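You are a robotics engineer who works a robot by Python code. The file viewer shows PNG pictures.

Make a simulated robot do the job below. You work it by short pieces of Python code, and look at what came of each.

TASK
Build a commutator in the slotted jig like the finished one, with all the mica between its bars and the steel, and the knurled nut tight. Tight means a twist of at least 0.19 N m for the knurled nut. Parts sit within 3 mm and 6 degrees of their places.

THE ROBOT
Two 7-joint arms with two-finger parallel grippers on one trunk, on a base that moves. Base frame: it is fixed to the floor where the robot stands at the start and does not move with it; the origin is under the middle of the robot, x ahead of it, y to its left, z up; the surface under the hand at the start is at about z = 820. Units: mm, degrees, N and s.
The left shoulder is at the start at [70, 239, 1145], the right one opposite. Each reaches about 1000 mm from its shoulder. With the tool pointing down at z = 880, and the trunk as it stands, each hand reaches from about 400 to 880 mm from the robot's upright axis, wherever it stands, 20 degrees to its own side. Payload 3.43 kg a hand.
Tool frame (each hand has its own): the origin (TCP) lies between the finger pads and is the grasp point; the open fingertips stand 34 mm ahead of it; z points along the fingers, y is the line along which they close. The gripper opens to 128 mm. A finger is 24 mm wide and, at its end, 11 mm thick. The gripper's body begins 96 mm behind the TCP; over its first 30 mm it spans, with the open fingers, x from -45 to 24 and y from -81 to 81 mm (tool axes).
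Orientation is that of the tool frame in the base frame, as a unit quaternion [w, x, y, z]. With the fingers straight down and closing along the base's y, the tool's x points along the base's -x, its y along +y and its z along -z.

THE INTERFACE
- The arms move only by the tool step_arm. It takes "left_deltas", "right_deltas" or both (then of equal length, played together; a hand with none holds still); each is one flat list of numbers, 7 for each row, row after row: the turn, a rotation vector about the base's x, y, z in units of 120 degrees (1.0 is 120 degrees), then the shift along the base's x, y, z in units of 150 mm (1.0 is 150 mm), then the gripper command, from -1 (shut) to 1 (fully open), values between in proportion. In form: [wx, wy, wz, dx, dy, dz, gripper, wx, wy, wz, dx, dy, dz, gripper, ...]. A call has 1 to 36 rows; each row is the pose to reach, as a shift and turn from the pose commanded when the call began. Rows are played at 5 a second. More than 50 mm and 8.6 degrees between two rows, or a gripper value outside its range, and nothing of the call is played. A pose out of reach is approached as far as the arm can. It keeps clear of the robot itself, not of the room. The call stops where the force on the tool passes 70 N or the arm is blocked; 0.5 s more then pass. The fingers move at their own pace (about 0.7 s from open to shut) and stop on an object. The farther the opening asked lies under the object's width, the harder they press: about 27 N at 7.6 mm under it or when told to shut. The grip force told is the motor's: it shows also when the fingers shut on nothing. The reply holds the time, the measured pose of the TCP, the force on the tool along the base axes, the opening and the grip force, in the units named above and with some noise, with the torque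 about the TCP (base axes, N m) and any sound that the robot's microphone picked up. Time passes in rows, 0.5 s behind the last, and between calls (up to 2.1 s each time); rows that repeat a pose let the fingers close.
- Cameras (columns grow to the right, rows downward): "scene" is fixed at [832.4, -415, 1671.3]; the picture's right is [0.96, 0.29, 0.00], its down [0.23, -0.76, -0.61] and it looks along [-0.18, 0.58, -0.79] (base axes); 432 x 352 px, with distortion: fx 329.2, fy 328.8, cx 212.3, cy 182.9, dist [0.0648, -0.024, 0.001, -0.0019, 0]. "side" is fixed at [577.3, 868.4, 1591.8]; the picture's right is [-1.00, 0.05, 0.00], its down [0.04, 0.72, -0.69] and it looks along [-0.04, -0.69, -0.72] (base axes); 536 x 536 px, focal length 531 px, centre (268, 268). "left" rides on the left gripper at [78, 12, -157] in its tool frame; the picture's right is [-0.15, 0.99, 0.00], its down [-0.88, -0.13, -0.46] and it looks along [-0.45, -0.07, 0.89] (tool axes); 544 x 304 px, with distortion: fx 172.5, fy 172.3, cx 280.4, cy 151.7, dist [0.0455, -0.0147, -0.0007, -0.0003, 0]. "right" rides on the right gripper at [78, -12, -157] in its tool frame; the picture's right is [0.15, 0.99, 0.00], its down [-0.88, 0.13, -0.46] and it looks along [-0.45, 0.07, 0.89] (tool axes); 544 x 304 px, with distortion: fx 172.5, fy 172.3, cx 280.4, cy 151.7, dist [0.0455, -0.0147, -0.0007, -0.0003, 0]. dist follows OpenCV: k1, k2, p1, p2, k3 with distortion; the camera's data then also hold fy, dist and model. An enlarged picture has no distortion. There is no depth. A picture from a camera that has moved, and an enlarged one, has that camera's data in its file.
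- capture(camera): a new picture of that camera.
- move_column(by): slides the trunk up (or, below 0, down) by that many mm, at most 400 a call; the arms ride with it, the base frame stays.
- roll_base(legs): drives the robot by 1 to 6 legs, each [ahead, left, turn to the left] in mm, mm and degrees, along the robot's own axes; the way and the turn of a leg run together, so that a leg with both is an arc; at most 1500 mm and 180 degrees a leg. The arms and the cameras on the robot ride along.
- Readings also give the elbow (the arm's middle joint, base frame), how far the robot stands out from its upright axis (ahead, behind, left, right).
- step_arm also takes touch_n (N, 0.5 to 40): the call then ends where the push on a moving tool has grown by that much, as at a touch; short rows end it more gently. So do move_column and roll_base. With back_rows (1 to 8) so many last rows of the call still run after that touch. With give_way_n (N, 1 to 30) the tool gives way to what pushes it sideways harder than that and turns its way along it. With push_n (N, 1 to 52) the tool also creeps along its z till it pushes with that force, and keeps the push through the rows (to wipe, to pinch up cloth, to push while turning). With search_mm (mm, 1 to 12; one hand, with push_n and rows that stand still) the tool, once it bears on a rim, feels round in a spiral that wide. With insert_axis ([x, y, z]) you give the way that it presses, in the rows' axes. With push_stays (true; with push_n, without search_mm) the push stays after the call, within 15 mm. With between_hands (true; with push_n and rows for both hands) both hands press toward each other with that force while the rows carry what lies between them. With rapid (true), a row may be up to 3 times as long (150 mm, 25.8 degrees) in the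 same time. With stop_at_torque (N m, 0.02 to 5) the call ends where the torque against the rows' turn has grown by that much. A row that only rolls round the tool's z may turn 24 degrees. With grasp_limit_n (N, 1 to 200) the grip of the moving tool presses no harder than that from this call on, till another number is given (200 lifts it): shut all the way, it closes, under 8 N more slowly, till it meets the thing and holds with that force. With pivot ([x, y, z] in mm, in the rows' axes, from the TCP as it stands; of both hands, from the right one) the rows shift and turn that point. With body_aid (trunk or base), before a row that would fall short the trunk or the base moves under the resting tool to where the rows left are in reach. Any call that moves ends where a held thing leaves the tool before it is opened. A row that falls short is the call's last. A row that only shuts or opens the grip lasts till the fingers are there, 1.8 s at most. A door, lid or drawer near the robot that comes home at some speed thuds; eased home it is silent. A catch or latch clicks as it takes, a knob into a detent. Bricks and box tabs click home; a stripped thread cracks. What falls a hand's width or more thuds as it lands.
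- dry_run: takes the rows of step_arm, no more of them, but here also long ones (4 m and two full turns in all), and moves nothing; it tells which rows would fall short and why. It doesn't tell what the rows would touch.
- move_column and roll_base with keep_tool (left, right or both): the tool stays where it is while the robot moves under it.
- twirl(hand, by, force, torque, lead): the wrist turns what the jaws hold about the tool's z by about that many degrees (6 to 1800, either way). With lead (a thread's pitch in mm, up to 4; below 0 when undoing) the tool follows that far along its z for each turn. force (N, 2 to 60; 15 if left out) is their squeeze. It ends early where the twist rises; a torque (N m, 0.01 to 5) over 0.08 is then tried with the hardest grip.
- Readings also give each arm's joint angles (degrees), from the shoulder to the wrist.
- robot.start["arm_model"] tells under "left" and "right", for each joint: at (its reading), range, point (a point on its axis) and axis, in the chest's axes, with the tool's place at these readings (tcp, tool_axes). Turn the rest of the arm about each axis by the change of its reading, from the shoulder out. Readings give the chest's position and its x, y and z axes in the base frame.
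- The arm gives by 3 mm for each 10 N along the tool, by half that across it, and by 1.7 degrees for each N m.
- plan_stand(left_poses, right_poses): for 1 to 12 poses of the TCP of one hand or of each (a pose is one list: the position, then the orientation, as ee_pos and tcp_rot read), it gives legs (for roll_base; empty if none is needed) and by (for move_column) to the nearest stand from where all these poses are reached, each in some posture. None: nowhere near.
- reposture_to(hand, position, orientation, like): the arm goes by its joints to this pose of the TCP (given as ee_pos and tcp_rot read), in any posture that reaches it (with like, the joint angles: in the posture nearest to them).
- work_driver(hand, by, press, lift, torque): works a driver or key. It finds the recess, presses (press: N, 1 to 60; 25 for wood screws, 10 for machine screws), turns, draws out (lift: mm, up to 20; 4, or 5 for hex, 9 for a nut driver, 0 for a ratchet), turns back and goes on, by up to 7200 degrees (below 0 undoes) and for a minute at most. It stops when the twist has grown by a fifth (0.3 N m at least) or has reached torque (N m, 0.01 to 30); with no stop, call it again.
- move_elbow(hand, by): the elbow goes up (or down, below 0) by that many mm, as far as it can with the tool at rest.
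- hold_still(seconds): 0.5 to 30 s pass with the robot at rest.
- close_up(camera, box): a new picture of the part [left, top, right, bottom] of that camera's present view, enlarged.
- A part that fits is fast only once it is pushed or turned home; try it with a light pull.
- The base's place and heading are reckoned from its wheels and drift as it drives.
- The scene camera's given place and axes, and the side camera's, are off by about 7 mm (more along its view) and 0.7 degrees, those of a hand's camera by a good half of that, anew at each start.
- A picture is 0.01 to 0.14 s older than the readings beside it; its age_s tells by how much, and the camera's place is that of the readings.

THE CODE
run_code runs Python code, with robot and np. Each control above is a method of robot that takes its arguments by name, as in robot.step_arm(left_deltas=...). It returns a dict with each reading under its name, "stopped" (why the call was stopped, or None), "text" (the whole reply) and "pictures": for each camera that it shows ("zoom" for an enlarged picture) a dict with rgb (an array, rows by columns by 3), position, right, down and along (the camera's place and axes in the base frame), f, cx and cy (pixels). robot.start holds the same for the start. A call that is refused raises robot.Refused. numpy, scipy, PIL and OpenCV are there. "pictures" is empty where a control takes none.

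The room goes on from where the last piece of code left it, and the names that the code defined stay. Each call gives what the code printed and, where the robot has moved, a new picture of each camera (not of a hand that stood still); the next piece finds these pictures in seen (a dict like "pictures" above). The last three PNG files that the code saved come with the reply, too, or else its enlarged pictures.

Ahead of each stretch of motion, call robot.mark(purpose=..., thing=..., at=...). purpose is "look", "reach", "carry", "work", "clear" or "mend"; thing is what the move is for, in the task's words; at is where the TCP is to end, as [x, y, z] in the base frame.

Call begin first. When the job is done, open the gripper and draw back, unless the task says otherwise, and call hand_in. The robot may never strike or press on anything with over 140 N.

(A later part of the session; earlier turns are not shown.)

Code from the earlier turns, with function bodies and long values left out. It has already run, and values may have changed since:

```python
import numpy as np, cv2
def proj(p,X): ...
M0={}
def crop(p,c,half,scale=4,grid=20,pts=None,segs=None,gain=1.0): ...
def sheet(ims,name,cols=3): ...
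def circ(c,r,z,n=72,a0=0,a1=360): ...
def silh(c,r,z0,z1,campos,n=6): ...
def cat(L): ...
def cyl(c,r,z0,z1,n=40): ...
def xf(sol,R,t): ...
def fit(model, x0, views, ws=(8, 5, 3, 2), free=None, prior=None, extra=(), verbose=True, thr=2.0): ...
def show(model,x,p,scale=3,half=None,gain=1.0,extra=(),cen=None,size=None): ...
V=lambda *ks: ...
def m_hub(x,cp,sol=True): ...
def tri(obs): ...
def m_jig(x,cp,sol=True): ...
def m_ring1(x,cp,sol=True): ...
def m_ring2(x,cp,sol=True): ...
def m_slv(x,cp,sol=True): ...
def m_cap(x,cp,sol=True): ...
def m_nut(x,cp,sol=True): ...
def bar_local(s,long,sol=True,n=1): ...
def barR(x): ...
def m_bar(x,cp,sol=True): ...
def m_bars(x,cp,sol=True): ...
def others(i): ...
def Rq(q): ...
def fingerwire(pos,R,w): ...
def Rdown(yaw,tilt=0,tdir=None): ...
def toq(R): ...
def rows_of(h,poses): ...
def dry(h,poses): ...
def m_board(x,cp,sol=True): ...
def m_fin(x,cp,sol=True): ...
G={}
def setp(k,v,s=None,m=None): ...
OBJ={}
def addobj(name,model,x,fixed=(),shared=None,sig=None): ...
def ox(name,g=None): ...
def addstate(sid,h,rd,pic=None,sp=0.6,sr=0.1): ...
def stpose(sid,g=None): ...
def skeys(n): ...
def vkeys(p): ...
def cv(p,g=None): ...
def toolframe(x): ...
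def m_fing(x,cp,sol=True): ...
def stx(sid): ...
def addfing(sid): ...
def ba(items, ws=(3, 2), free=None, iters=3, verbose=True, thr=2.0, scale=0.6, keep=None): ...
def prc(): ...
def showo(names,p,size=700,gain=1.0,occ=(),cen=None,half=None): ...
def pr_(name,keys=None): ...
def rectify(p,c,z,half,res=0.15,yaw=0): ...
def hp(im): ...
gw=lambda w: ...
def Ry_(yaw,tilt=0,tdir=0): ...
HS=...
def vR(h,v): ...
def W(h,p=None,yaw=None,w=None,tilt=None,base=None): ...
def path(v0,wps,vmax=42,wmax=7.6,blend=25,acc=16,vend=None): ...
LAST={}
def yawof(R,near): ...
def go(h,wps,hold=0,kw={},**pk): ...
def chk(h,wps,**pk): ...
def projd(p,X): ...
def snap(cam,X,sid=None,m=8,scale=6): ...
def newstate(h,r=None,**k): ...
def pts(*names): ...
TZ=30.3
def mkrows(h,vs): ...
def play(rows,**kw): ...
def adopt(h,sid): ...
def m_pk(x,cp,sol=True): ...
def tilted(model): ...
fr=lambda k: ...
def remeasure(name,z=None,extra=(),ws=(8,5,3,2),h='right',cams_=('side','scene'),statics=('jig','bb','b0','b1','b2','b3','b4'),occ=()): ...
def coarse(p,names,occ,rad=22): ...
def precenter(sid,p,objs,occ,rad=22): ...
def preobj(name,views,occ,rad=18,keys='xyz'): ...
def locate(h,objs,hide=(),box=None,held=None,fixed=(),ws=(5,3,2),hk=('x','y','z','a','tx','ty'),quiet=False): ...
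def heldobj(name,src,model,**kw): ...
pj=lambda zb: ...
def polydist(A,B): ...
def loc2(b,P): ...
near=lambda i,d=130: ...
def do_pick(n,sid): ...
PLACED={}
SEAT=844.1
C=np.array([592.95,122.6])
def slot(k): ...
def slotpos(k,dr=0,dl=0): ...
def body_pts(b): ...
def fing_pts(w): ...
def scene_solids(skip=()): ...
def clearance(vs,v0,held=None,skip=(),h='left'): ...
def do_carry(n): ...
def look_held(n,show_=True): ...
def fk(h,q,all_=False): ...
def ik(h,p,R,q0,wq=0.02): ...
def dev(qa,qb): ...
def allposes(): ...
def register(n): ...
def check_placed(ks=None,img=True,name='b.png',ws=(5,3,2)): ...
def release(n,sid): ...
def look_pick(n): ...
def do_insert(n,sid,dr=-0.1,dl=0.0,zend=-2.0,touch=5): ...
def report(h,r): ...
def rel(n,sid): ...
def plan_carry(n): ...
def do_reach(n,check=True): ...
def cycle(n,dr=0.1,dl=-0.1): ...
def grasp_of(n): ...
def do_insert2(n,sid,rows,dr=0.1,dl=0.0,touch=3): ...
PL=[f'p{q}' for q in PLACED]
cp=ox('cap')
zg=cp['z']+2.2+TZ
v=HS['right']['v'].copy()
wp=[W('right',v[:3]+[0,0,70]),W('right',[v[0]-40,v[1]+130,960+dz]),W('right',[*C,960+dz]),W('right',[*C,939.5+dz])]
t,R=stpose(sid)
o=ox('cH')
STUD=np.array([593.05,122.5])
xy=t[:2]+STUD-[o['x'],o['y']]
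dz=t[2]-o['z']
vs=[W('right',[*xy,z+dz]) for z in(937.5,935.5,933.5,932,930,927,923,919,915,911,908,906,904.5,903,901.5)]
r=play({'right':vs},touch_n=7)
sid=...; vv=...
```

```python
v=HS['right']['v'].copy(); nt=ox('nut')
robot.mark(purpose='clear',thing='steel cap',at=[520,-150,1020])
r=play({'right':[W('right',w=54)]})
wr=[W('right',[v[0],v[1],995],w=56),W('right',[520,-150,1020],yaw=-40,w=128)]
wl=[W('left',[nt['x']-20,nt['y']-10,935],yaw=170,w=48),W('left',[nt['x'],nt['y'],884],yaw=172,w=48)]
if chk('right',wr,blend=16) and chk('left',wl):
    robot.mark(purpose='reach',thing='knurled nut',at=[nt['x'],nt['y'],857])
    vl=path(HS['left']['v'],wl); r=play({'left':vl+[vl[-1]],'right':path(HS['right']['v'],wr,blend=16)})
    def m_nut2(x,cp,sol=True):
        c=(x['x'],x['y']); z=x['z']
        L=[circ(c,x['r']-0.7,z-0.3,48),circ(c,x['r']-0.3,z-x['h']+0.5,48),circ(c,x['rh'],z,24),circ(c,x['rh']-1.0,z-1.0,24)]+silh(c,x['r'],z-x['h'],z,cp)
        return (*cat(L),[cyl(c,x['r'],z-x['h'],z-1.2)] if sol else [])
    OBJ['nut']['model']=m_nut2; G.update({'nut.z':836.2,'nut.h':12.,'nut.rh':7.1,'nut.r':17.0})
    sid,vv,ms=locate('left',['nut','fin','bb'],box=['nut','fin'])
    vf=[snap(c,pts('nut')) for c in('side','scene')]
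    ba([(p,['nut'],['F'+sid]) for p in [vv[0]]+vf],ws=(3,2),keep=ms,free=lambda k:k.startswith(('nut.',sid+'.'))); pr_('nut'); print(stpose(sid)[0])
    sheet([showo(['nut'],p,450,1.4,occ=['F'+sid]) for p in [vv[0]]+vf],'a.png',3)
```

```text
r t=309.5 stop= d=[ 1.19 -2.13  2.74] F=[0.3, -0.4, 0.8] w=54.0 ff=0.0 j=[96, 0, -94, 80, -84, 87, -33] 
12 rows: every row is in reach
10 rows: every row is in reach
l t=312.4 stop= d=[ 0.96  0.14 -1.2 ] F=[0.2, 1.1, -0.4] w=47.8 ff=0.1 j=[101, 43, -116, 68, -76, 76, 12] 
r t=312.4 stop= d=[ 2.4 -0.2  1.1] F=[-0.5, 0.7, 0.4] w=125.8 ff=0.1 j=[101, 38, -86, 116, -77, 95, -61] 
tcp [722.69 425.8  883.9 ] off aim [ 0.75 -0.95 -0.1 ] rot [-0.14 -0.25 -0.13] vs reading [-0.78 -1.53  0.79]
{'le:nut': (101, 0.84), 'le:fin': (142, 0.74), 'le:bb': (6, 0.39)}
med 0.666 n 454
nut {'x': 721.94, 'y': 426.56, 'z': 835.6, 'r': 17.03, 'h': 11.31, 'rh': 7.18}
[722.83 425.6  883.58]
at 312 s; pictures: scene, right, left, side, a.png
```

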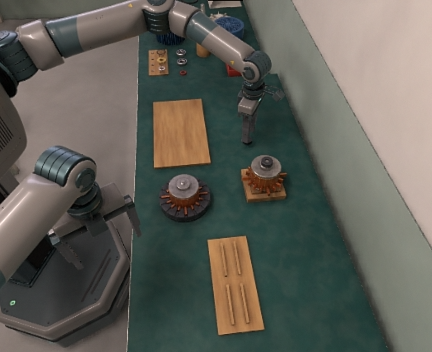

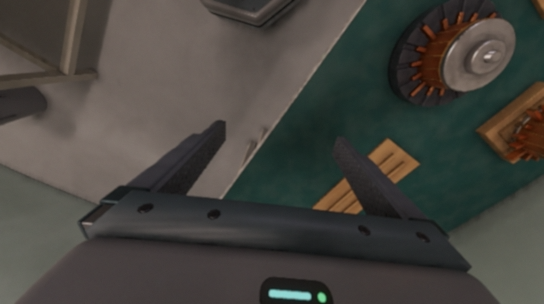

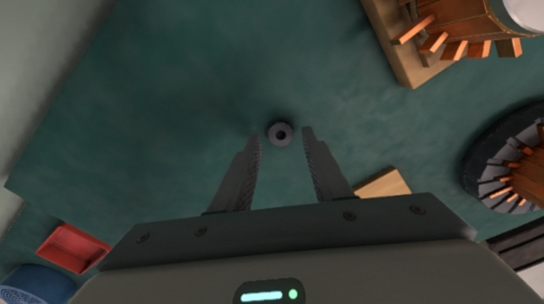

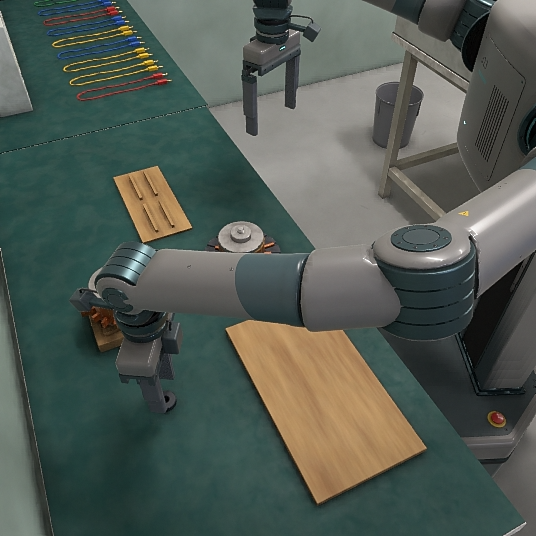

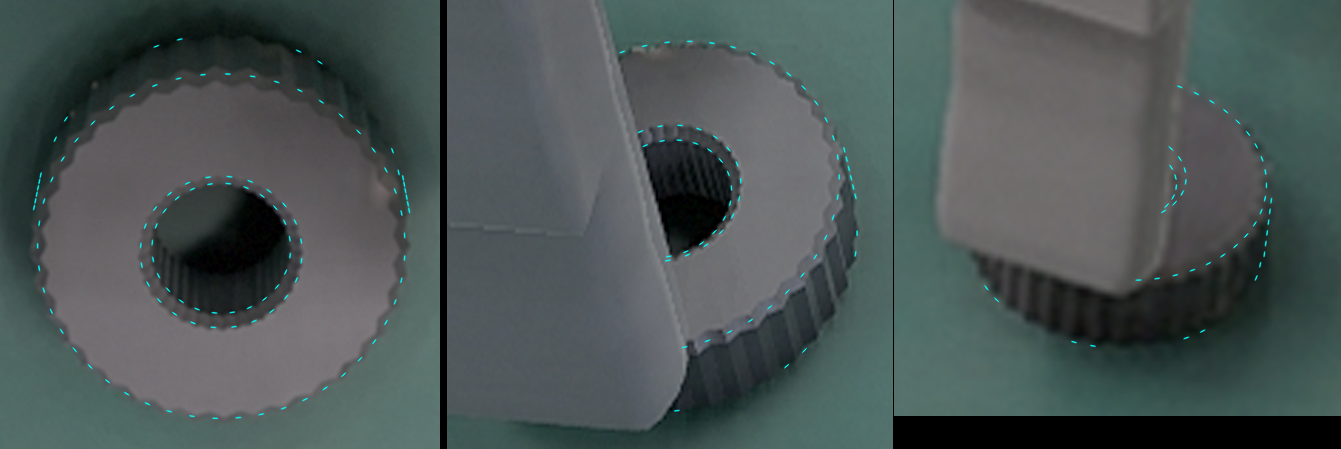

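```python
adopt('left',sid); HS['left']['E']*=0; nt=ox('nut'); zg=nt['z']-8.8+TZ
robot.mark(purpose='reach',thing='knurled nut',at=[nt['x'],nt['y'],zg])
vs=path(HS['left']['v'],[W('left',[nt['x'],nt['y'],874]),W('left',[nt['x'],nt['y'],zg],w=45)],vmax=14,acc=8,blend=5)
vs+=[vs[-1],W('left',w=0,base=vs[-1])]
r=play({'left':vs},grasp_limit_n=200); assert 31<r['left_width']<35.5
v=HS['left']['v'].copy(); dz=zg-nt['z']
wp=[W('left',v[:3]+[-5,-5,70]),W('left',[v[0]-75,v[1]-110,968+dz]),W('left',[*STUD,965+dz]),W('left',[*STUD,943+dz])]
if chk('left',wp,vmax=38,blend=[30,40,14]):
    robot.mark(purpose='carry',thing='knurled nut',at=[*STUD,936+dz])
    r=go('left',wp,vmax=38,blend=[30,40,14],hold=1)
    heldobj('nH','nut',tilted(m_nut2),x=STUD[0],y=STUD[1],z=943,h=12)
    vf=[snap(c,pts('jig','hubH')) for c in('side','scene')]
    sid=newstate('left',sp=1.0,sr=0.2)
    ba([(p,['cH'],['F'+sid,'nH','hubH']) for p in vf],ws=(3,2),free=lambda k:k.startswith('cH.')); pr_('cH',['x','y','z','tx','ty'])
    sid,vv,ms=locate('left',['jig','cH','bb']+PL,held='nH',hide=['hubH','r2H'],fixed=['side','scene'],box=['jig','hubH'],quiet=True)
    print({k:v for k,v in ba.info.items() if k[1] in('cH','jig','nH')})
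    sheet([showo(['nH','hubH','F'+sid],v,560,1.3,occ=['jig','cH','r2H']+PL,cen=proj(cv(v),[*STUD,930]),half=(160,160) if v['cam']=='left' else (90,90) if v['cam']=='side' else (60,60)) for v in vv],'a.png',3)
```

```text
seen [722.83 425.6  883.58] off aim [ 0.89 -1.16 -0.42] rot [-0.17 -0.2  -0.2 ] vs reading [-0.63 -1.73  0.47]
l t=314.5 stop= d=[0.66 0.84 0.1 ] F=[-0.1, 0.0, 0.9] w=32.5 ff=27.3 j=[99, 43, -118, 67, -75, 73, 12] 
14 rows: every row is in reach
l t=318.5 stop= d=[0.05 2.3  1.  ] F=[0.6, 0.3, -1.1] w=32.6 ff=26.7 j=[113, 28, -114, 103, -72, 74, 60] 
med 0.309 n 323
cH {'x': 593.47, 'y': 122.06, 'z': 904.03, 'tx': 0.03, 'ty': 0.06}
nH {'x': 593.14, 'y': 124.27, 'z': 943.92, 'tx': -0.94, 'ty': -0.19}
tcp [593.45 124.54 965.62] off aim [0.4  2.04 1.12] rot [-0.4  -0.03 -0.04] vs reading [-0.46  0.4  -0.32]
{('left', 'nH'): (90, 0.53), ('side', 'nH'): (30, 0.55), ('scene', 'nH'): (55, 0.57), ('left', 'jig'): (183, 0.97), ('left', 'cH'): (120, 0.33)}
at 319 s; pictures: scene, left, side, a.png
```

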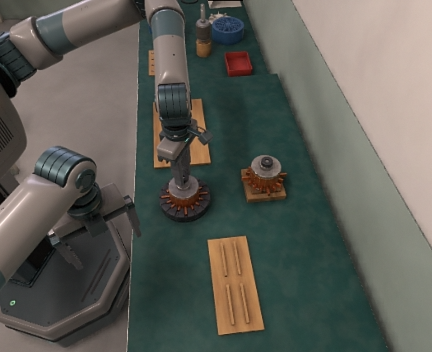

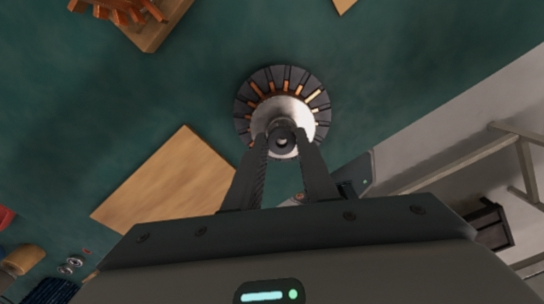

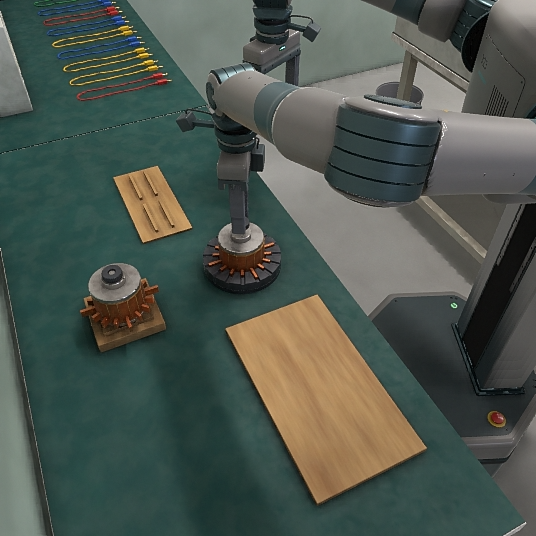

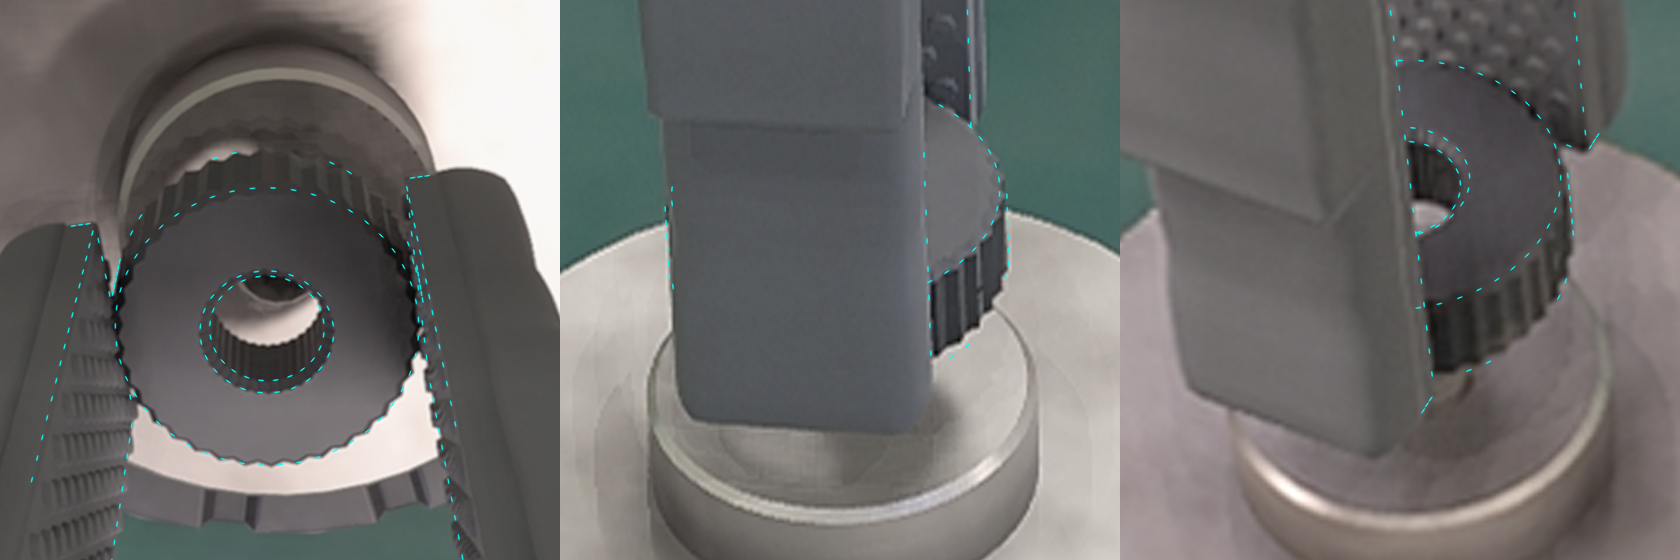

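```python
t,R=stpose(sid); o=ox('nH'); HS['left']['v'][:3]=t; HS['left']['E']=np.array([-0.25,0,0]); STUD=np.array([593.15,122.4])
xy=t[:2]+STUD-[o['x'],o['y']]+[0,-0.1]; dz=t[2]-o['z']
vs=[W('left',[*xy,z+dz]) for z in(943,941.5,940,938.5,937,935.5,934,932.5,931)]
r=play({'left':vs},touch_n=4)
G['nH.z']=r['left_ee_pos'][2]-0.3-dz; G['nH.x'],G['nH.y']=STUD
def look_nut():
    sid,vv,ms=locate('left',['jig','cH','bb']+PL,held='nH',hide=['hubH','r2H'],fixed=['side','scene'],box=['jig','hubH'],quiet=True)
    sheet([showo(['nH','hubH','F'+sid],v,480,1.3,occ=['jig','cH','r2H']+PL,cen=proj(cv(v),[*STUD,928]),half=(160,160) if v['cam']=='left' else (90,90) if v['cam']=='side' else (60,60)) for v in vv],'a.png',3)
    return sid,vv
sid,vv=look_nut()
```

```text
l t=320.6 stop=stopped in row 8 (left hand): the force on the tool changed by as much as was asked; the c d=[-0.57  0.13  4.81] F=[0.6, -0.3, -0.5] w=32.6 ff=27.1 j=[112, 28, -114, 103, -73, 73, 60] 
nH {'x': 592.89, 'y': 122.79, 'z': 935.18, 'tx': -1.38, 'ty': -1.47}
tcp [593.34 122.88 957.1 ] off aim [ 0.44  0.18 -0.4 ] rot [-0.34 -0.03 -0.03] vs reading [-0.71  0.45 -0.24]
at 321 s; pictures: scene, left, side, a.png
```

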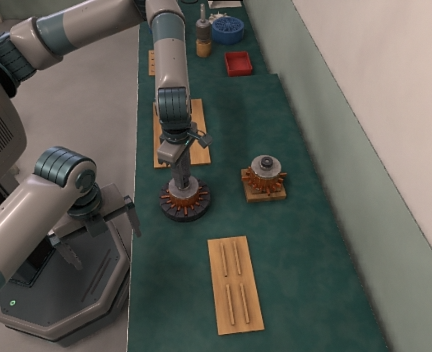

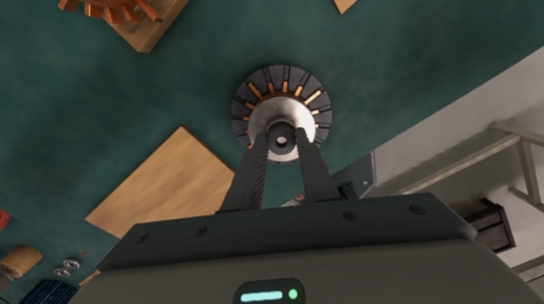

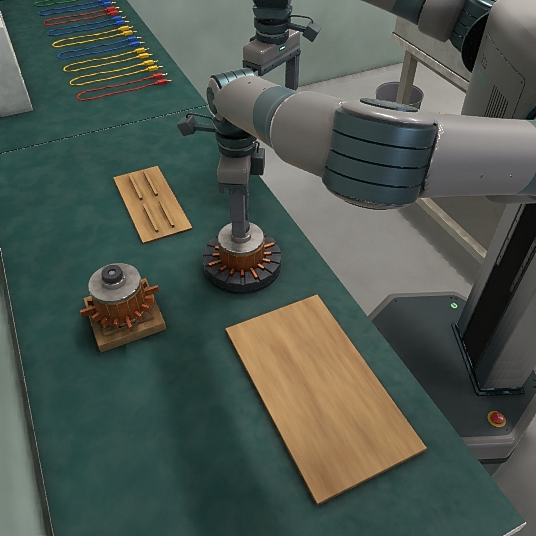

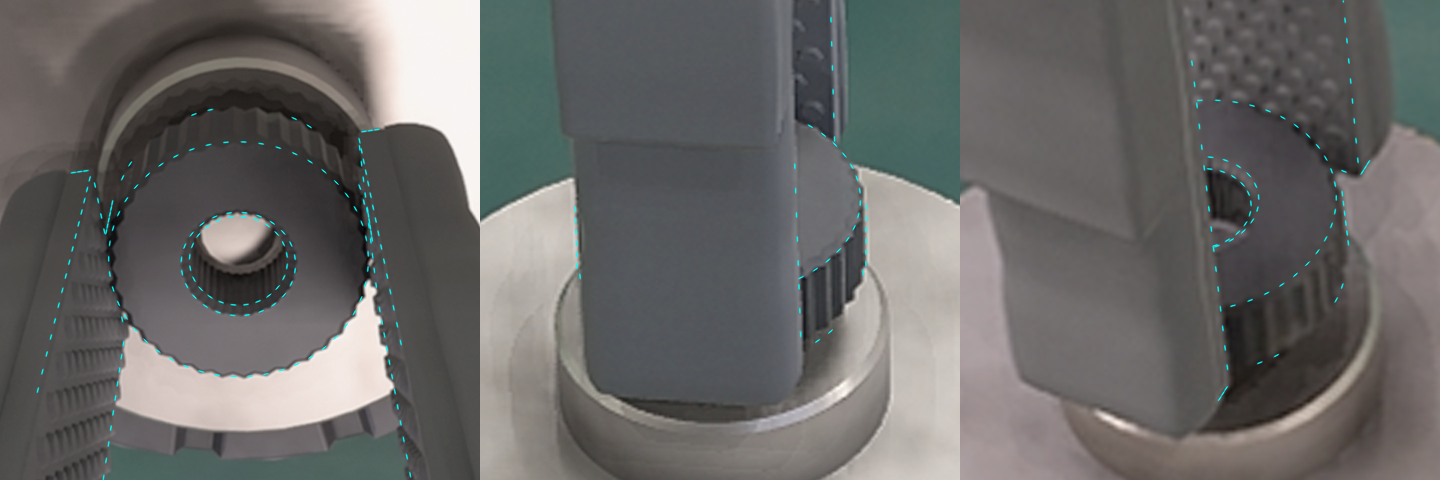

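```python
t,R=stpose(sid); HS['left']['v'][:3]=t; y0=HS['left']['v'][3]
robot.mark(purpose='work',thing='knurled nut',at=[float(t[0]),float(t[1]),float(t[2]-7.3)])
angs=np.r_[5,14,np.linspace(27,168,11),176]
vs=[W('left',t+[0,-0.2,0],yaw=y0-a) for a in angs]
r=play({'left':vs},push_n=4,stop_at_torque=0.15); print(r['left_torque'],HS['left']['v'])
G['nH.z']-=0.8
sid,vv=look_nut()
```

```text
l t=323.9 stop= d=[ 0.16 -0.58 -0.9 ] F=[-3.4, 1.1, 3.1] w=31.9 ff=25.7 j=[100, 31, -97, 102, -81, 86, -113] 
[0.01, 0.04, 0.02] [593.5  122.1  956.2   -4.01   0.     0.  ]
nH {'x': 592.98, 'y': 122.58, 'z': 934.28, 'tx': -0.6, 'ty': -1.12}
tcp [592.56 122.43 955.7 ] off aim [-0.94  0.33 -0.5 ] rot [-0.11  0.5   0.06] vs reading [-1.1   0.89 -1.29]
at 324 s; pictures: scene, left, side, a.png
```

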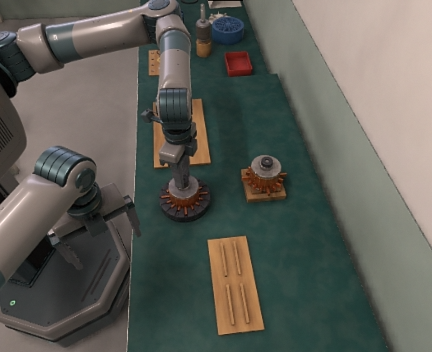

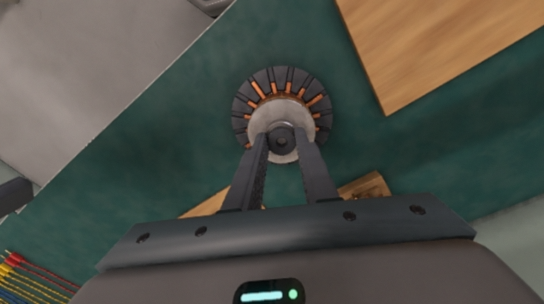

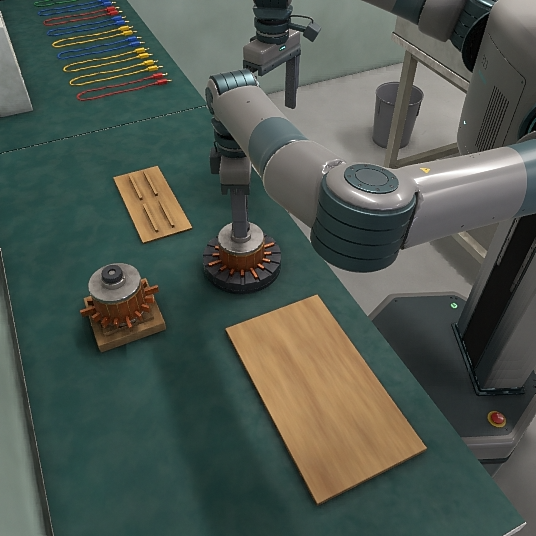

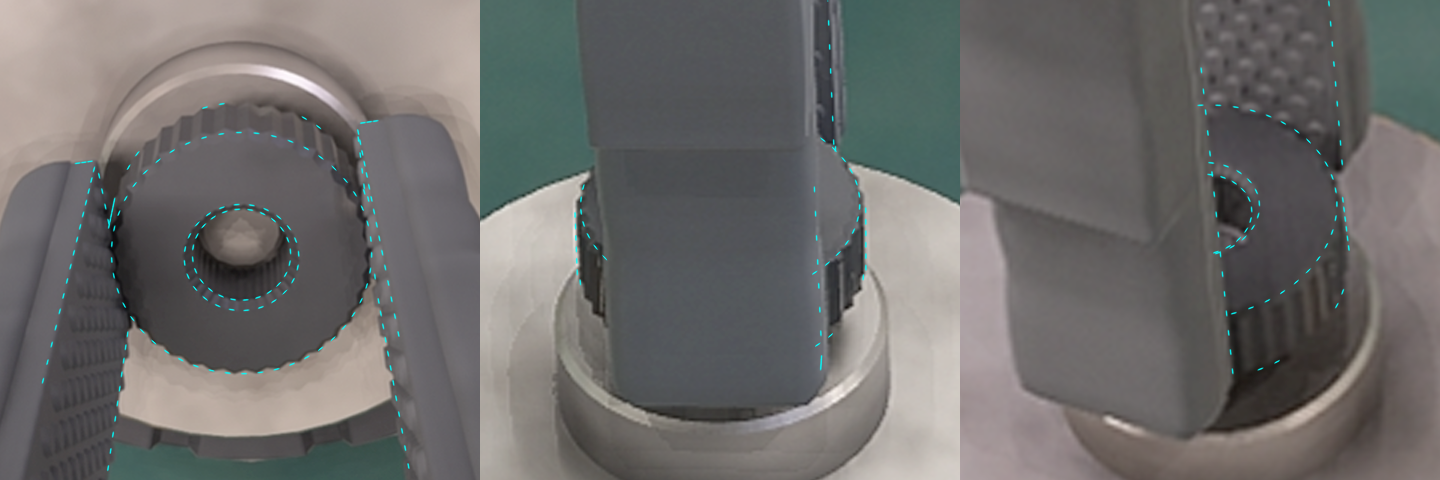

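```python
r=robot.twirl(hand='left',by=1800,force=15,torque=0.3,lead=1.75); print(r['text']); LAST['r']=r
R=Rq(r['left_tcp_rot']); HS['left']['v']=W('left',r['left_ee_pos'],yaw=yawof(R,r['left_joint angles'][6]+110),w=r['left_width'])
G['nH.z']=r['left_ee_pos'][2]-0.6-21.6
sid,vv=look_nut()
```

```text
time: 390.8
left_ee_pos: [593.1, 121.2, 952.5]
left_tcp_rot: [-0.007, 0.379, 0.925, 0.005]
left_force: [0.2, 0.2, -1.3]
left_mean force: [-0.31, 0.13, 0.01]
left_torque: [0.01, 0.0, -0.02]
left_width: 48.7
left_finger_force: 0.0
left_joint angles: [85.1, 29.3, -76.0, 102.2, -91.8, 103.1, -152.4]
left_elbow: [456.4, 423.0, 1119.7]
right_ee_pos: [520.6, -150.9, 1020.1]
right_tcp_rot: [-0.001, 0.342, 0.94, 0.001]
right_force: [-0.3, 0.3, -0.1]
right_mean force: [0.33, 0.2, 0.09]
right_torque: [-0.01, -0.02, 0.03]
right_width: 125.8
right_finger_force: 0.0
right_joint angles: [101.4, 37.5, -86.2, 115.9, -77.3, 95.4, -60.7]
right_elbow: [421.2, -473.6, 1218.6]
trunk travel left (down, up): [-626.0, 314.0]
robot x, y, heading: [-2.2, 2.3, -0.1]
stands out: [658.0, 299.0, 496.0, 545.0]
chest position: [5.1, -1.3, 1144.3]
chest axes: [[1.0, 0.0, -0.0045], [0.0, 1.0, 0.0002], [0.0045, -0.0002, 1.0]]
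fingers rolled: 1120.0
strokes: 7
nH {'x': 592.96, 'y': 122.55, 'z': 928.96, 'tx': -0.83, 'ty': -1.46}
tcp [593.32 121.28 951.56] off aim [ 0.22  0.08 -0.94] rot [0.73 0.3  0.17] vs reading [-0.47  0.72 -0.43]
at 391 s; pictures: scene, left, side, a.png
```

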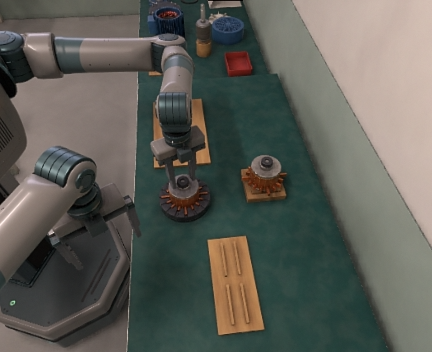

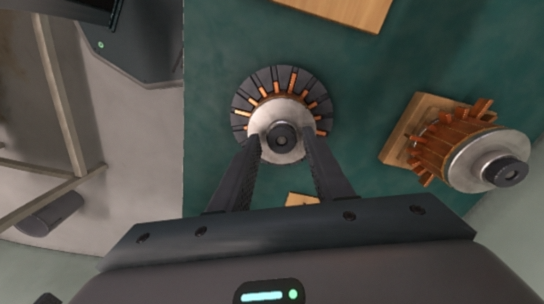

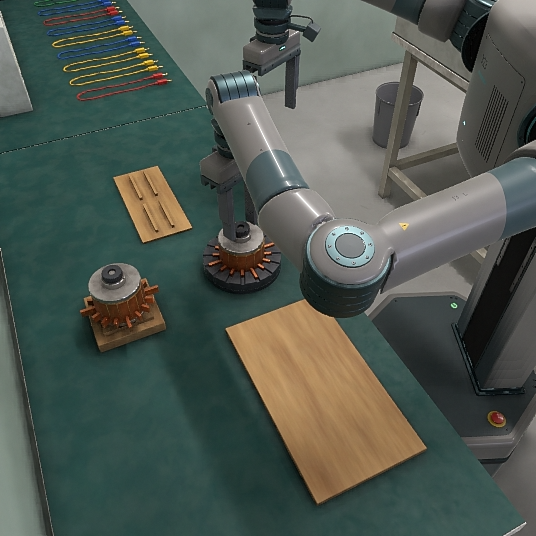

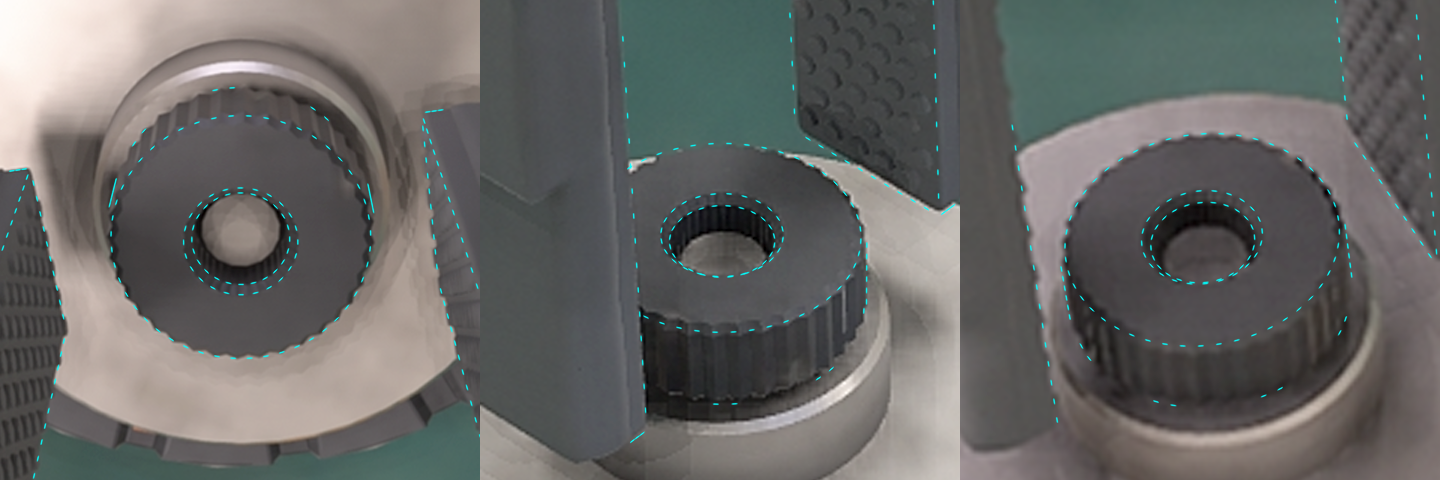

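```python
r=robot.twirl(hand='left',by=720,force=15,torque=0.3,lead=1.75); print(r['stopped']); print('\n'.join(l for l in r['text'].split('\n') if not l.startswith(('right','chest','trunk','robot','stands')))); LAST['r']=r
R=Rq(r['left_tcp_rot']); HS['left']['v']=W('left',r['left_ee_pos'],yaw=yawof(R,r['left_joint angles'][6]+110),w=r['left_width'])
G['nH.z']=927.9
sid,vv=look_nut()
```

```text
the twist at the wrist rose to the torque asked for
time: 433.9
left_ee_pos: [592.0, 121.5, 951.3]
left_tcp_rot: [-0.006, -0.076, 0.997, 0.011]
left_force: [0.4, 0.2, 0.8]
left_mean force: [-0.02, 0.24, -0.05]
left_torque: [0.04, 0.02, 0.01]
left_width: 49.7
left_finger_force: 0.1
left_joint angles: [84.0, 28.9, -74.5, 101.9, -92.4, 104.7, -99.1]
left_elbow: [459.9, 421.5, 1115.0]
fingers rolled: 309.0
strokes: 5
stopped: the twist at the wrist rose to the torque asked for
nH {'x': 592.64, 'y': 122.37, 'z': 928.62, 'tx': 1.12, 'ty': -1.36}
tcp [593.35 121.44 950.92] off aim [ 1.35 -0.06 -0.38] rot [1.32 0.73 0.32] vs reading [-0.04  0.48 -0.37]
at 434 s; pictures: scene, left, side, a.png
```

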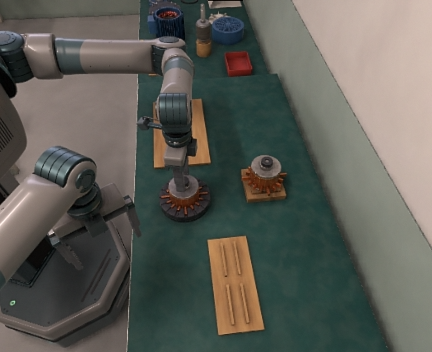

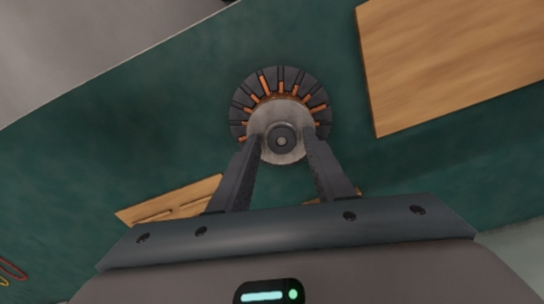

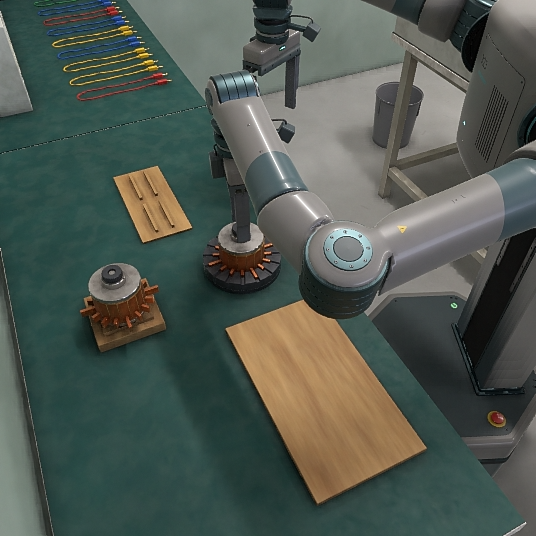

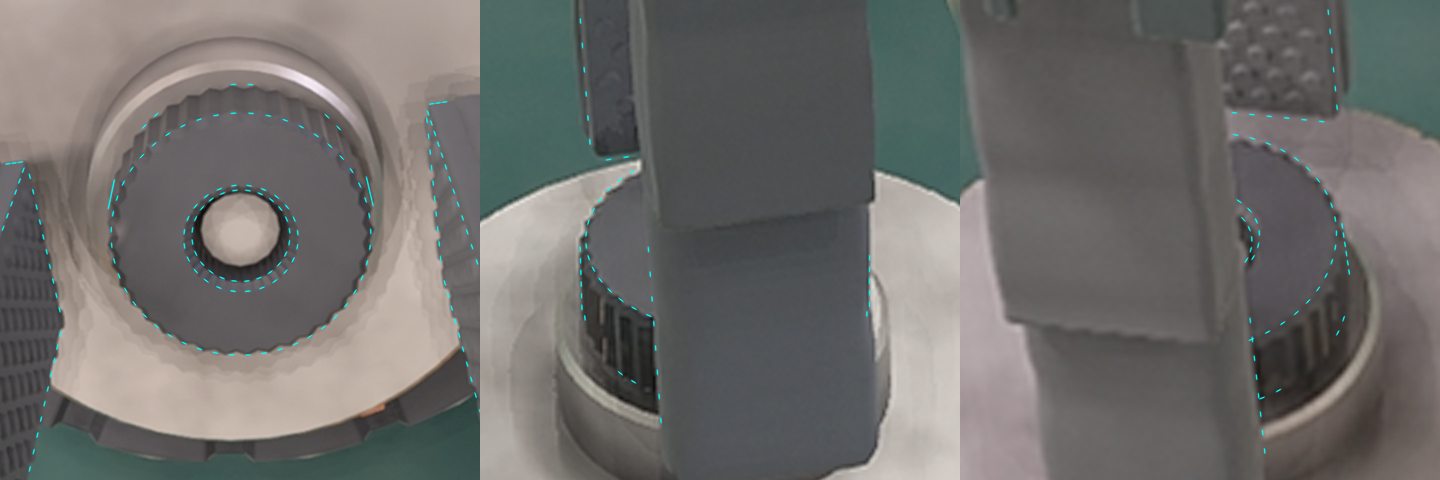

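```python
sr=newstate('right',sp=1.2,sr=0.25); vr_=snap('right',pts('jig','hubH','fin','mb'),sr)
oc=['F'+sid,'F'+sr,'hubH','r2H','nH']
precenter(sr,vr_,['jig','cH']+PL,oc)
ba([(vr_,['jig','cH','mb']+PL,oc)],ws=(5,3,2),free=lambda k:k.startswith(sr+'.'))
G['nH.tx']=G['nH.ty']=0
ba([(p,['nH'],['F'+sid,'cH','hubH']) for p in vv+[vr_]],ws=(3,2),free=lambda k:k in('nH.x','nH.y','nH.z')); pr_('nH',['x','y','z']); print(ba.info)
q=cv(vr_)
sheet([crop(vr_,proj(q,[*STUD,922]),(110,90),4,0,gain=1.5),showo(['nH','cH'],vr_,880,1.5,occ=['F'+sid],cen=proj(q,[*STUD,922]),half=(110,90))],'a.png',2)
```

```text
med 0.723 n 624
med 0.518 n 239
nH {'x': 592.84, 'y': 122.36, 'z': 928.48}
{('left', 'nH'): (100, 0.46), ('side', 'nH'): (29, 0.63), ('scene', 'nH'): (39, 0.64), ('right', 'nH'): (71, 0.55)}
at 434 s; pictures: a.png
```

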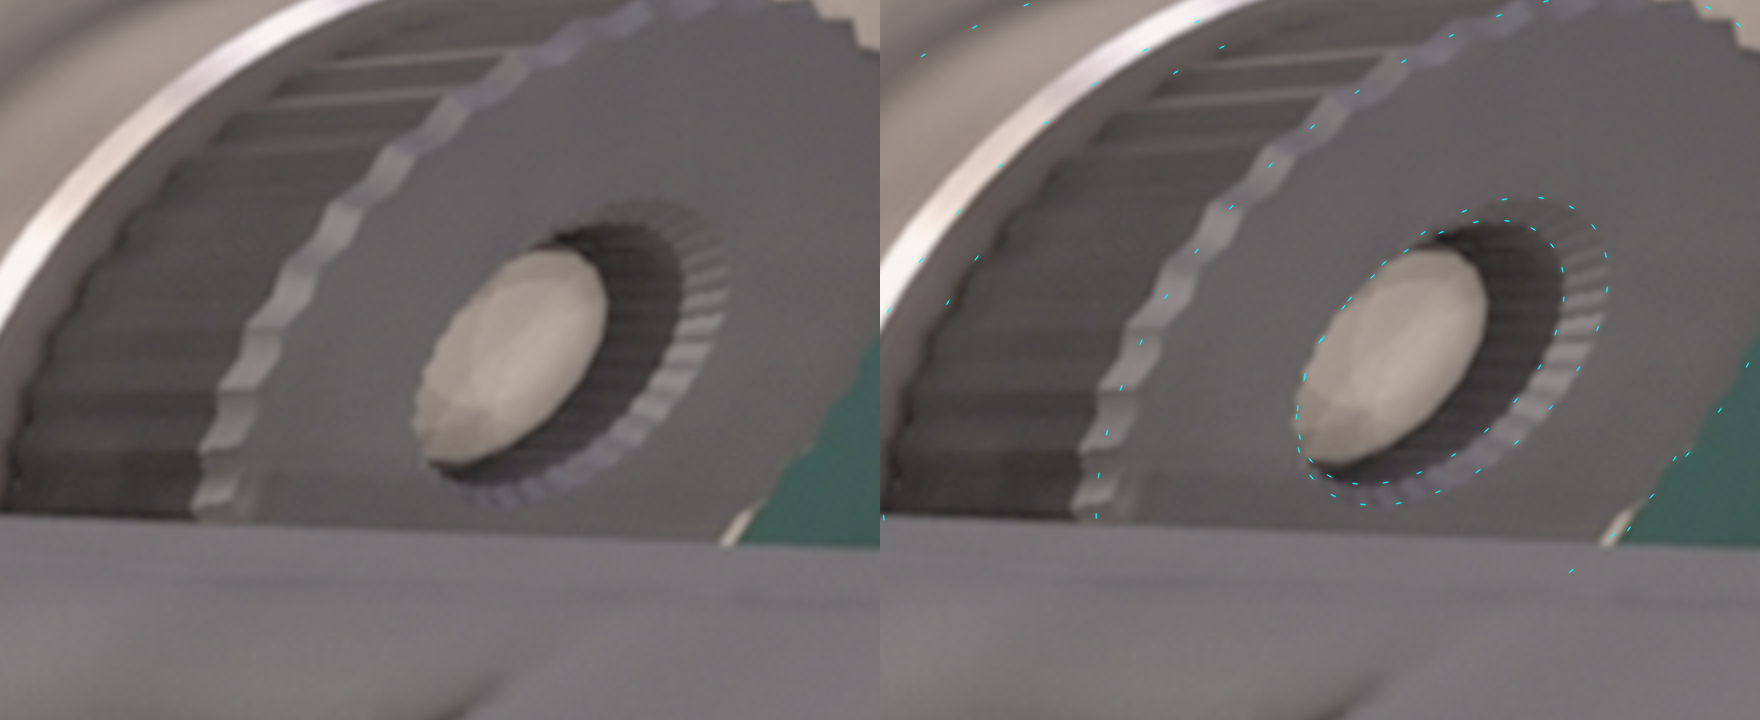

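```python
f_=ox('fin')
heldobj('fc','cap',tilted(m_cap),x=f_['x'],y=f_['y'],z=f_['z']); heldobj('fn','nut',tilted(m_nut2),x=f_['x'],y=f_['y'],z=f_['z']+24.3,h=12)
vfin=[snap(c,pts('fin')) for c in('side','scene')]
ba([(M0[c],['fc','fn'],[]) for c in('side','scene')],ws=(4,2,1.5),free=lambda k:k in[f'{n}.{a}' for n in('fc','fn') for a in 'xyz']); pr_('fc',['x','y','z']); pr_('fn',['x','y','z']); print('finished: nut over cap',G['fn.z']-G['fc.z'])
vf=[snap(c,pts('jig','hubH')) for c in('side','scene')]
ba([(p,['cH','nH'],['F'+sid]) for p in vf+[vv[0],vr_]],ws=(3,2,1.5),free=lambda k:k in[f'{n}.{a}' for n in('cH','nH') for a in 'xyz']); pr_('cH',['x','y','z']); pr_('nH',['x','y','z']); print('mine: nut over cap',G['nH.z']-G['cH.z'])
j0=ox('jig'); ba([(p,['jig'],['F'+sid,'cH','r2H']+PL) for p in vf],ws=(4,2),free=lambda k:k in('jig.x','jig.y','jig.a')); print('jig moved',[round(ox('jig')[a]-j0[a],2) for a in('x','y','a')])
sheet([showo(['fc','fn'],M0['side'],600,1.3)]+[crop(vf[0],proj(cv(vf[0]),[*C,880]),(230,230),1.3,0,gain=1.2)],'a.png',2)
```

```text
med 0.334 n 528
fc {'x': 811.7, 'y': 245.61, 'z': 923.7}
fn {'x': 811.74, 'y': 245.5, 'z': 947.36}
finished: nut over cap 23.658808325928135
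med 0.457 n 730
cH {'x': 593.5, 'y': 122.07, 'z': 903.99}
nH {'x': 592.93, 'y': 122.39, 'z': 928.36}
mine: nut over cap 24.37210705740381
med 0.398 n 368
jig moved [np.float64(-0.04), np.float64(0.15), np.float64(-0.01)]
at 434 s; pictures: a.png
```

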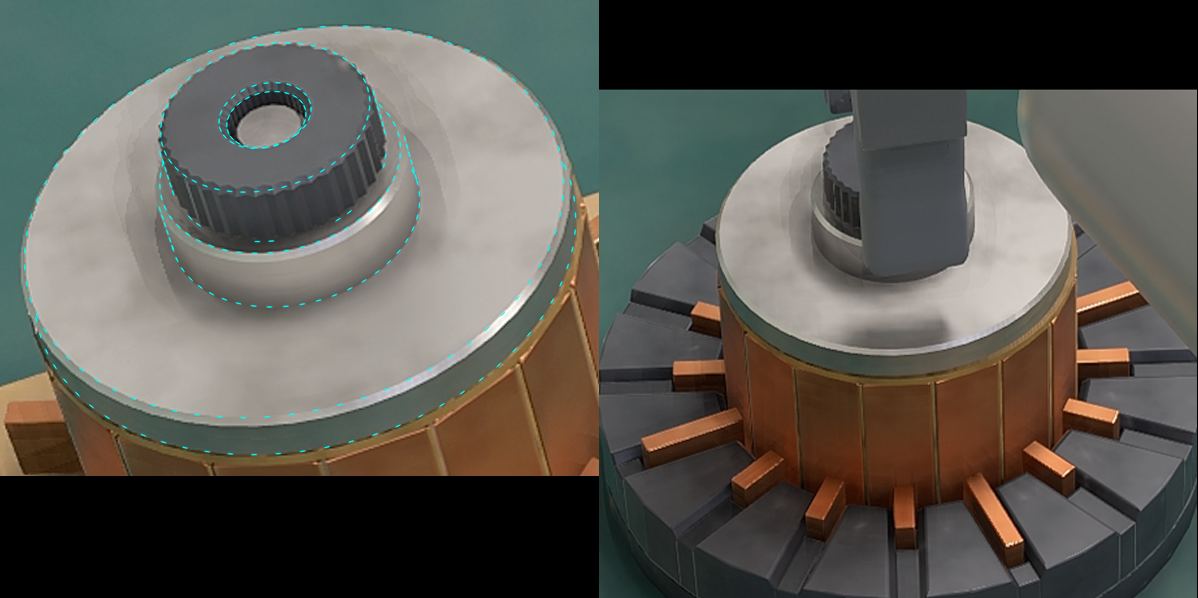

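```python
def m_top(x,cp,sol=True):
    c=np.array([x['x'],x['y']]); a=np.degrees(np.arctan2(*(c-cp[:2])[::-1])); return (*circ(c,x['r'],x['z'],24,a-75,a+75),[])
def m_hole(x,cp,sol=True):
    c=np.array([x['x'],x['y']]); return (*circ(c,x['r'],x['z'],40),[])
ims=[]
for nm,views,c,zt in(('finished',[M0['side'],M0['scene']],(811.7,245.5),947.4),('mine',[vv[0],vr_],(592.93,122.4),928.4)):
    Vs=[cv(p) for p in views]
    hh=fit(m_hole,dict(x=c[0],y=c[1],z=zt,r=7.15),Vs,ws=(3,2,1.5),free=['x','y','z'],verbose=False,thr=1.0)
    for d in(2.3,3.3):
        st=fit(m_top,dict(x=hh['x'],y=hh['y'],z=hh['z']-d,r=4.95),Vs,ws=(3,2,1.5),free=['z'],verbose=False); print(nm,{k:round(float(v),2) for k,v in hh.items()},'stud depth',round(hh['z']-st['z'],2))
    for q in Vs: ims.append(show(lambda x,cp,s:(*cat([m_hole(hh,cp)[:2],m_top(st,cp)[:2]]),[]),{},q,size=440,gain=1.5))
sheet(ims,'a.png',4)
```

```text
finished {'x': 811.72, 'y': 245.64, 'z': 947.63, 'r': 7.15} stud depth 3.01
finished {'x': 811.72, 'y': 245.64, 'z': 947.63, 'r': 7.15} stud depth 3.01
mine {'x': 592.91, 'y': 122.37, 'z': 928.49, 'r': 7.15} stud depth 3.46
mine {'x': 592.91, 'y': 122.37, 'z': 928.49, 'r': 7.15} stud depth 3.46
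at 434 s; pictures: a.png
```

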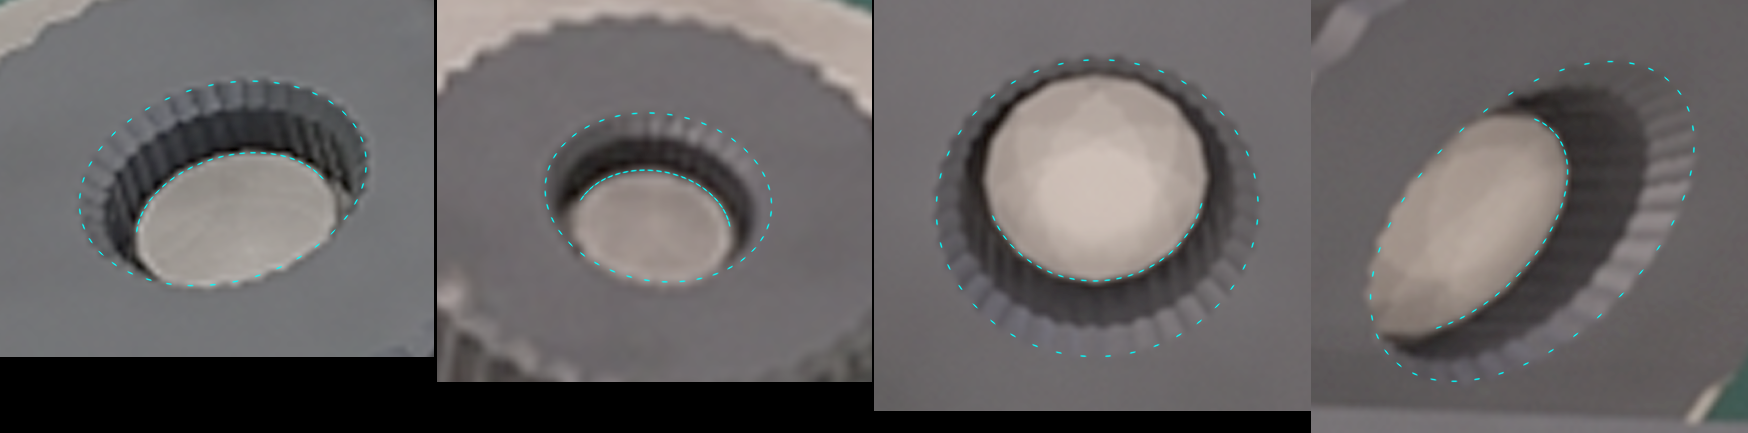

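```python
NUT0=vv[0]
adopt('left',sid); HS['left']['E']=HS['left']['E']*[0.85,0.7,0]
p=np.array([592.95,122.4,949.7])
robot.mark(purpose='work',thing='knurled nut',at=[float(a) for a in p])
r=play({'left':[W('left',p,w=44),W('left',p,w=40),W('left',p,w=40),W('left',p,w=0)]},grasp_limit_n=200); print(r['left_torque'],r['left_tcp_rot'])
y0=HS['left']['v'][3]; ya=yawof(Rq(r['left_tcp_rot']),y0)
vs=[W('left',yaw=y0-0.6*(i+1)) for i in range(30)]
r=play({'left':vs},stop_at_torque=0.3); print(r['stopped'],'turned',ya-yawof(Rq(r['left_tcp_rot']),y0),'torque',r['left_torque'])
```

```text
seen [593.35 121.44 950.92] off aim [ 1.35 -0.06 -0.38] rot [1.32 0.73 0.32] vs reading [-0.04  0.48 -0.37]
l t=435.4 stop= d=[ 0.15 -0.3   1.3 ] F=[0.6, -1.5, -0.3] w=31.6 ff=26.6 j=[88, 30, -80, 103, -90, 99, -99] 
[-0.06, -0.01, -0.01] [-0.002, -0.076, 0.997, 0.0]
l t=436.4 stop=stopped in row 3 (left hand): the torque grew by the amount asked; the commanded pose is n d=[ 0.25 -0.3   1.3 ] F=[1.2, -0.7, -0.4] w=31.6 ff=26.6 j=[88, 30, -80, 103, -90, 99, -99] 
stopped in row 3 (left hand): the torque grew by the amount asked; the commanded pose is now the measured one turned 0.22879658522215784 torque [-0.03, -0.02, -0.05]
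at 436 s; pictures: scene, left, side
```

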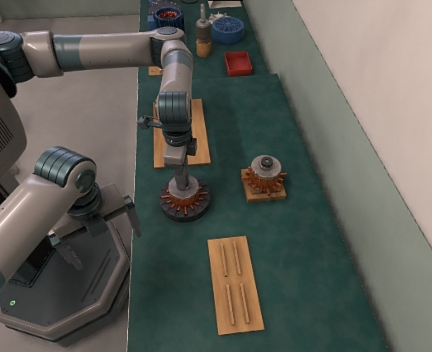

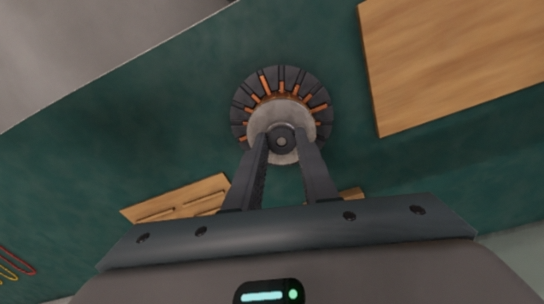

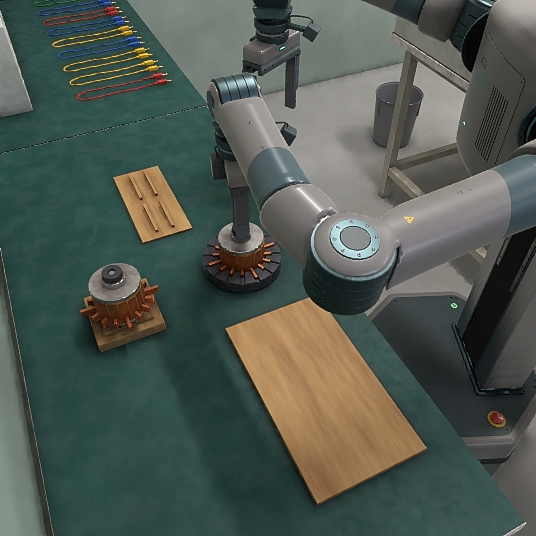

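```python
v=HS['left']['v'].copy()
robot.mark(purpose='clear',thing='knurled nut',at=[470,380,1040])
r=play({'left':[W('left',w=50)]})
wp=[W('left',[v[0],v[1],1015],w=60),W('left',[470,380,1040],w=128)]
if chk('left',wp,blend=20): r=go('left',wp,blend=20,hold=1)
vf=[snap(c,np.vstack([pts('jig','hubH'),pts('fin')]),m=6) for c in('side','scene')]
ba([(p,['cH','nH','jig','r2H'],PL) for p in vf],ws=(3,2,1.5),free=lambda k:k in[f'{n}.{a}' for n in('cH','nH','r2H') for a in('x','y','z','tx','ty')]+['jig.x','jig.y','jig.a'])
for n_ in('jig','r2H','cH','nH'): pr_(n_,['x','y','z','a','tx','ty'])
ba([(p,PL,['cH','nH','jig','r2H']) for p in vf],ws=(3,2),free=lambda k:k.split('.')[0] in PL and k.split('.')[1] in 'xyz')
print('bars, worst offset',max(np.linalg.norm([G[f'p{q}.x'],G[f'p{q}.y'],G[f'p{q}.z']]-np.r_[slotpos(q),SEAT]) for q in PLACED), 'long in',[q for q in sorted(PLACED) if OBJ[f'p{q}']['x']['long']])
ba([(p,['fc','fn'],[]) for p in vf],ws=(3,2),free=lambda k:k in[f'{n}.{a}' for n in('fc','fn') for a in 'xyz']); pr_('fc',['x','y','z']); pr_('fn',['x','y','z'])
qs,qc=cv(vf[0]),cv(vf[1])
sheet([crop(vf[0],proj(qs,[*C,875]),(250,250),1.5,0,gain=1.2),crop(vf[0],proj(qs,[811.7,245.6,895]),(250,250),1.5,0,gain=1.2),crop(vf[1],proj(qc,[*C,875]),(166,166),2.25,0,gain=1.2),crop(vf[1],proj(qc,[811.7,245.6,895]),(166,166),2.25,0,gain=1.2)],'a.png',2)
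sheet([crop(vf[0],proj(qs,[*C,918]),(90,70),4,0,gain=1.5),crop(vf[0],proj(qs,[811.7,245.6,937.5]),(90,70),4,0,gain=1.5)],'b.png',2)
```

```text
l t=437.0 stop= d=[-0.2  1.8 -0.4] F=[-0.1, 0.0, 0.4] w=50.0 ff=0.1 j=[88, 30, -80, 103, -90, 99, -99] 
12 rows: every row is in reach
l t=440.7 stop= d=[ 0.2  0.8 -0.7] F=[-0.3, 0.0, -0.6] w=126.5 ff=0.1 j=[98, 68, -77, 121, -76, 106, -116] 
med 0.363 n 1018
jig {'x': 592.92, 'y': 122.59, 'z': 834.02, 'a': 22.54}
r2H {'x': 592.75, 'y': 122.92, 'z': 895.85, 'tx': 0.23, 'ty': 0.26}
cH {'x': 593.44, 'y': 122.1, 'z': 904.02, 'tx': 0.04, 'ty': 0.03}
nH {'x': 593.01, 'y': 122.14, 'z': 928.19, 'tx': 1.84, 'ty': -0.24}
med 0.345 n 629
bars, worst offset 1.9629446285282204 long in [0, 4, 8, 12]
med 0.349 n 550
fc {'x': 811.71, 'y': 245.6, 'z': 923.7}
fn {'x': 811.75, 'y': 245.48, 'z': 947.35}
at 441 s; pictures: scene, left, side, a.png, b.png
```

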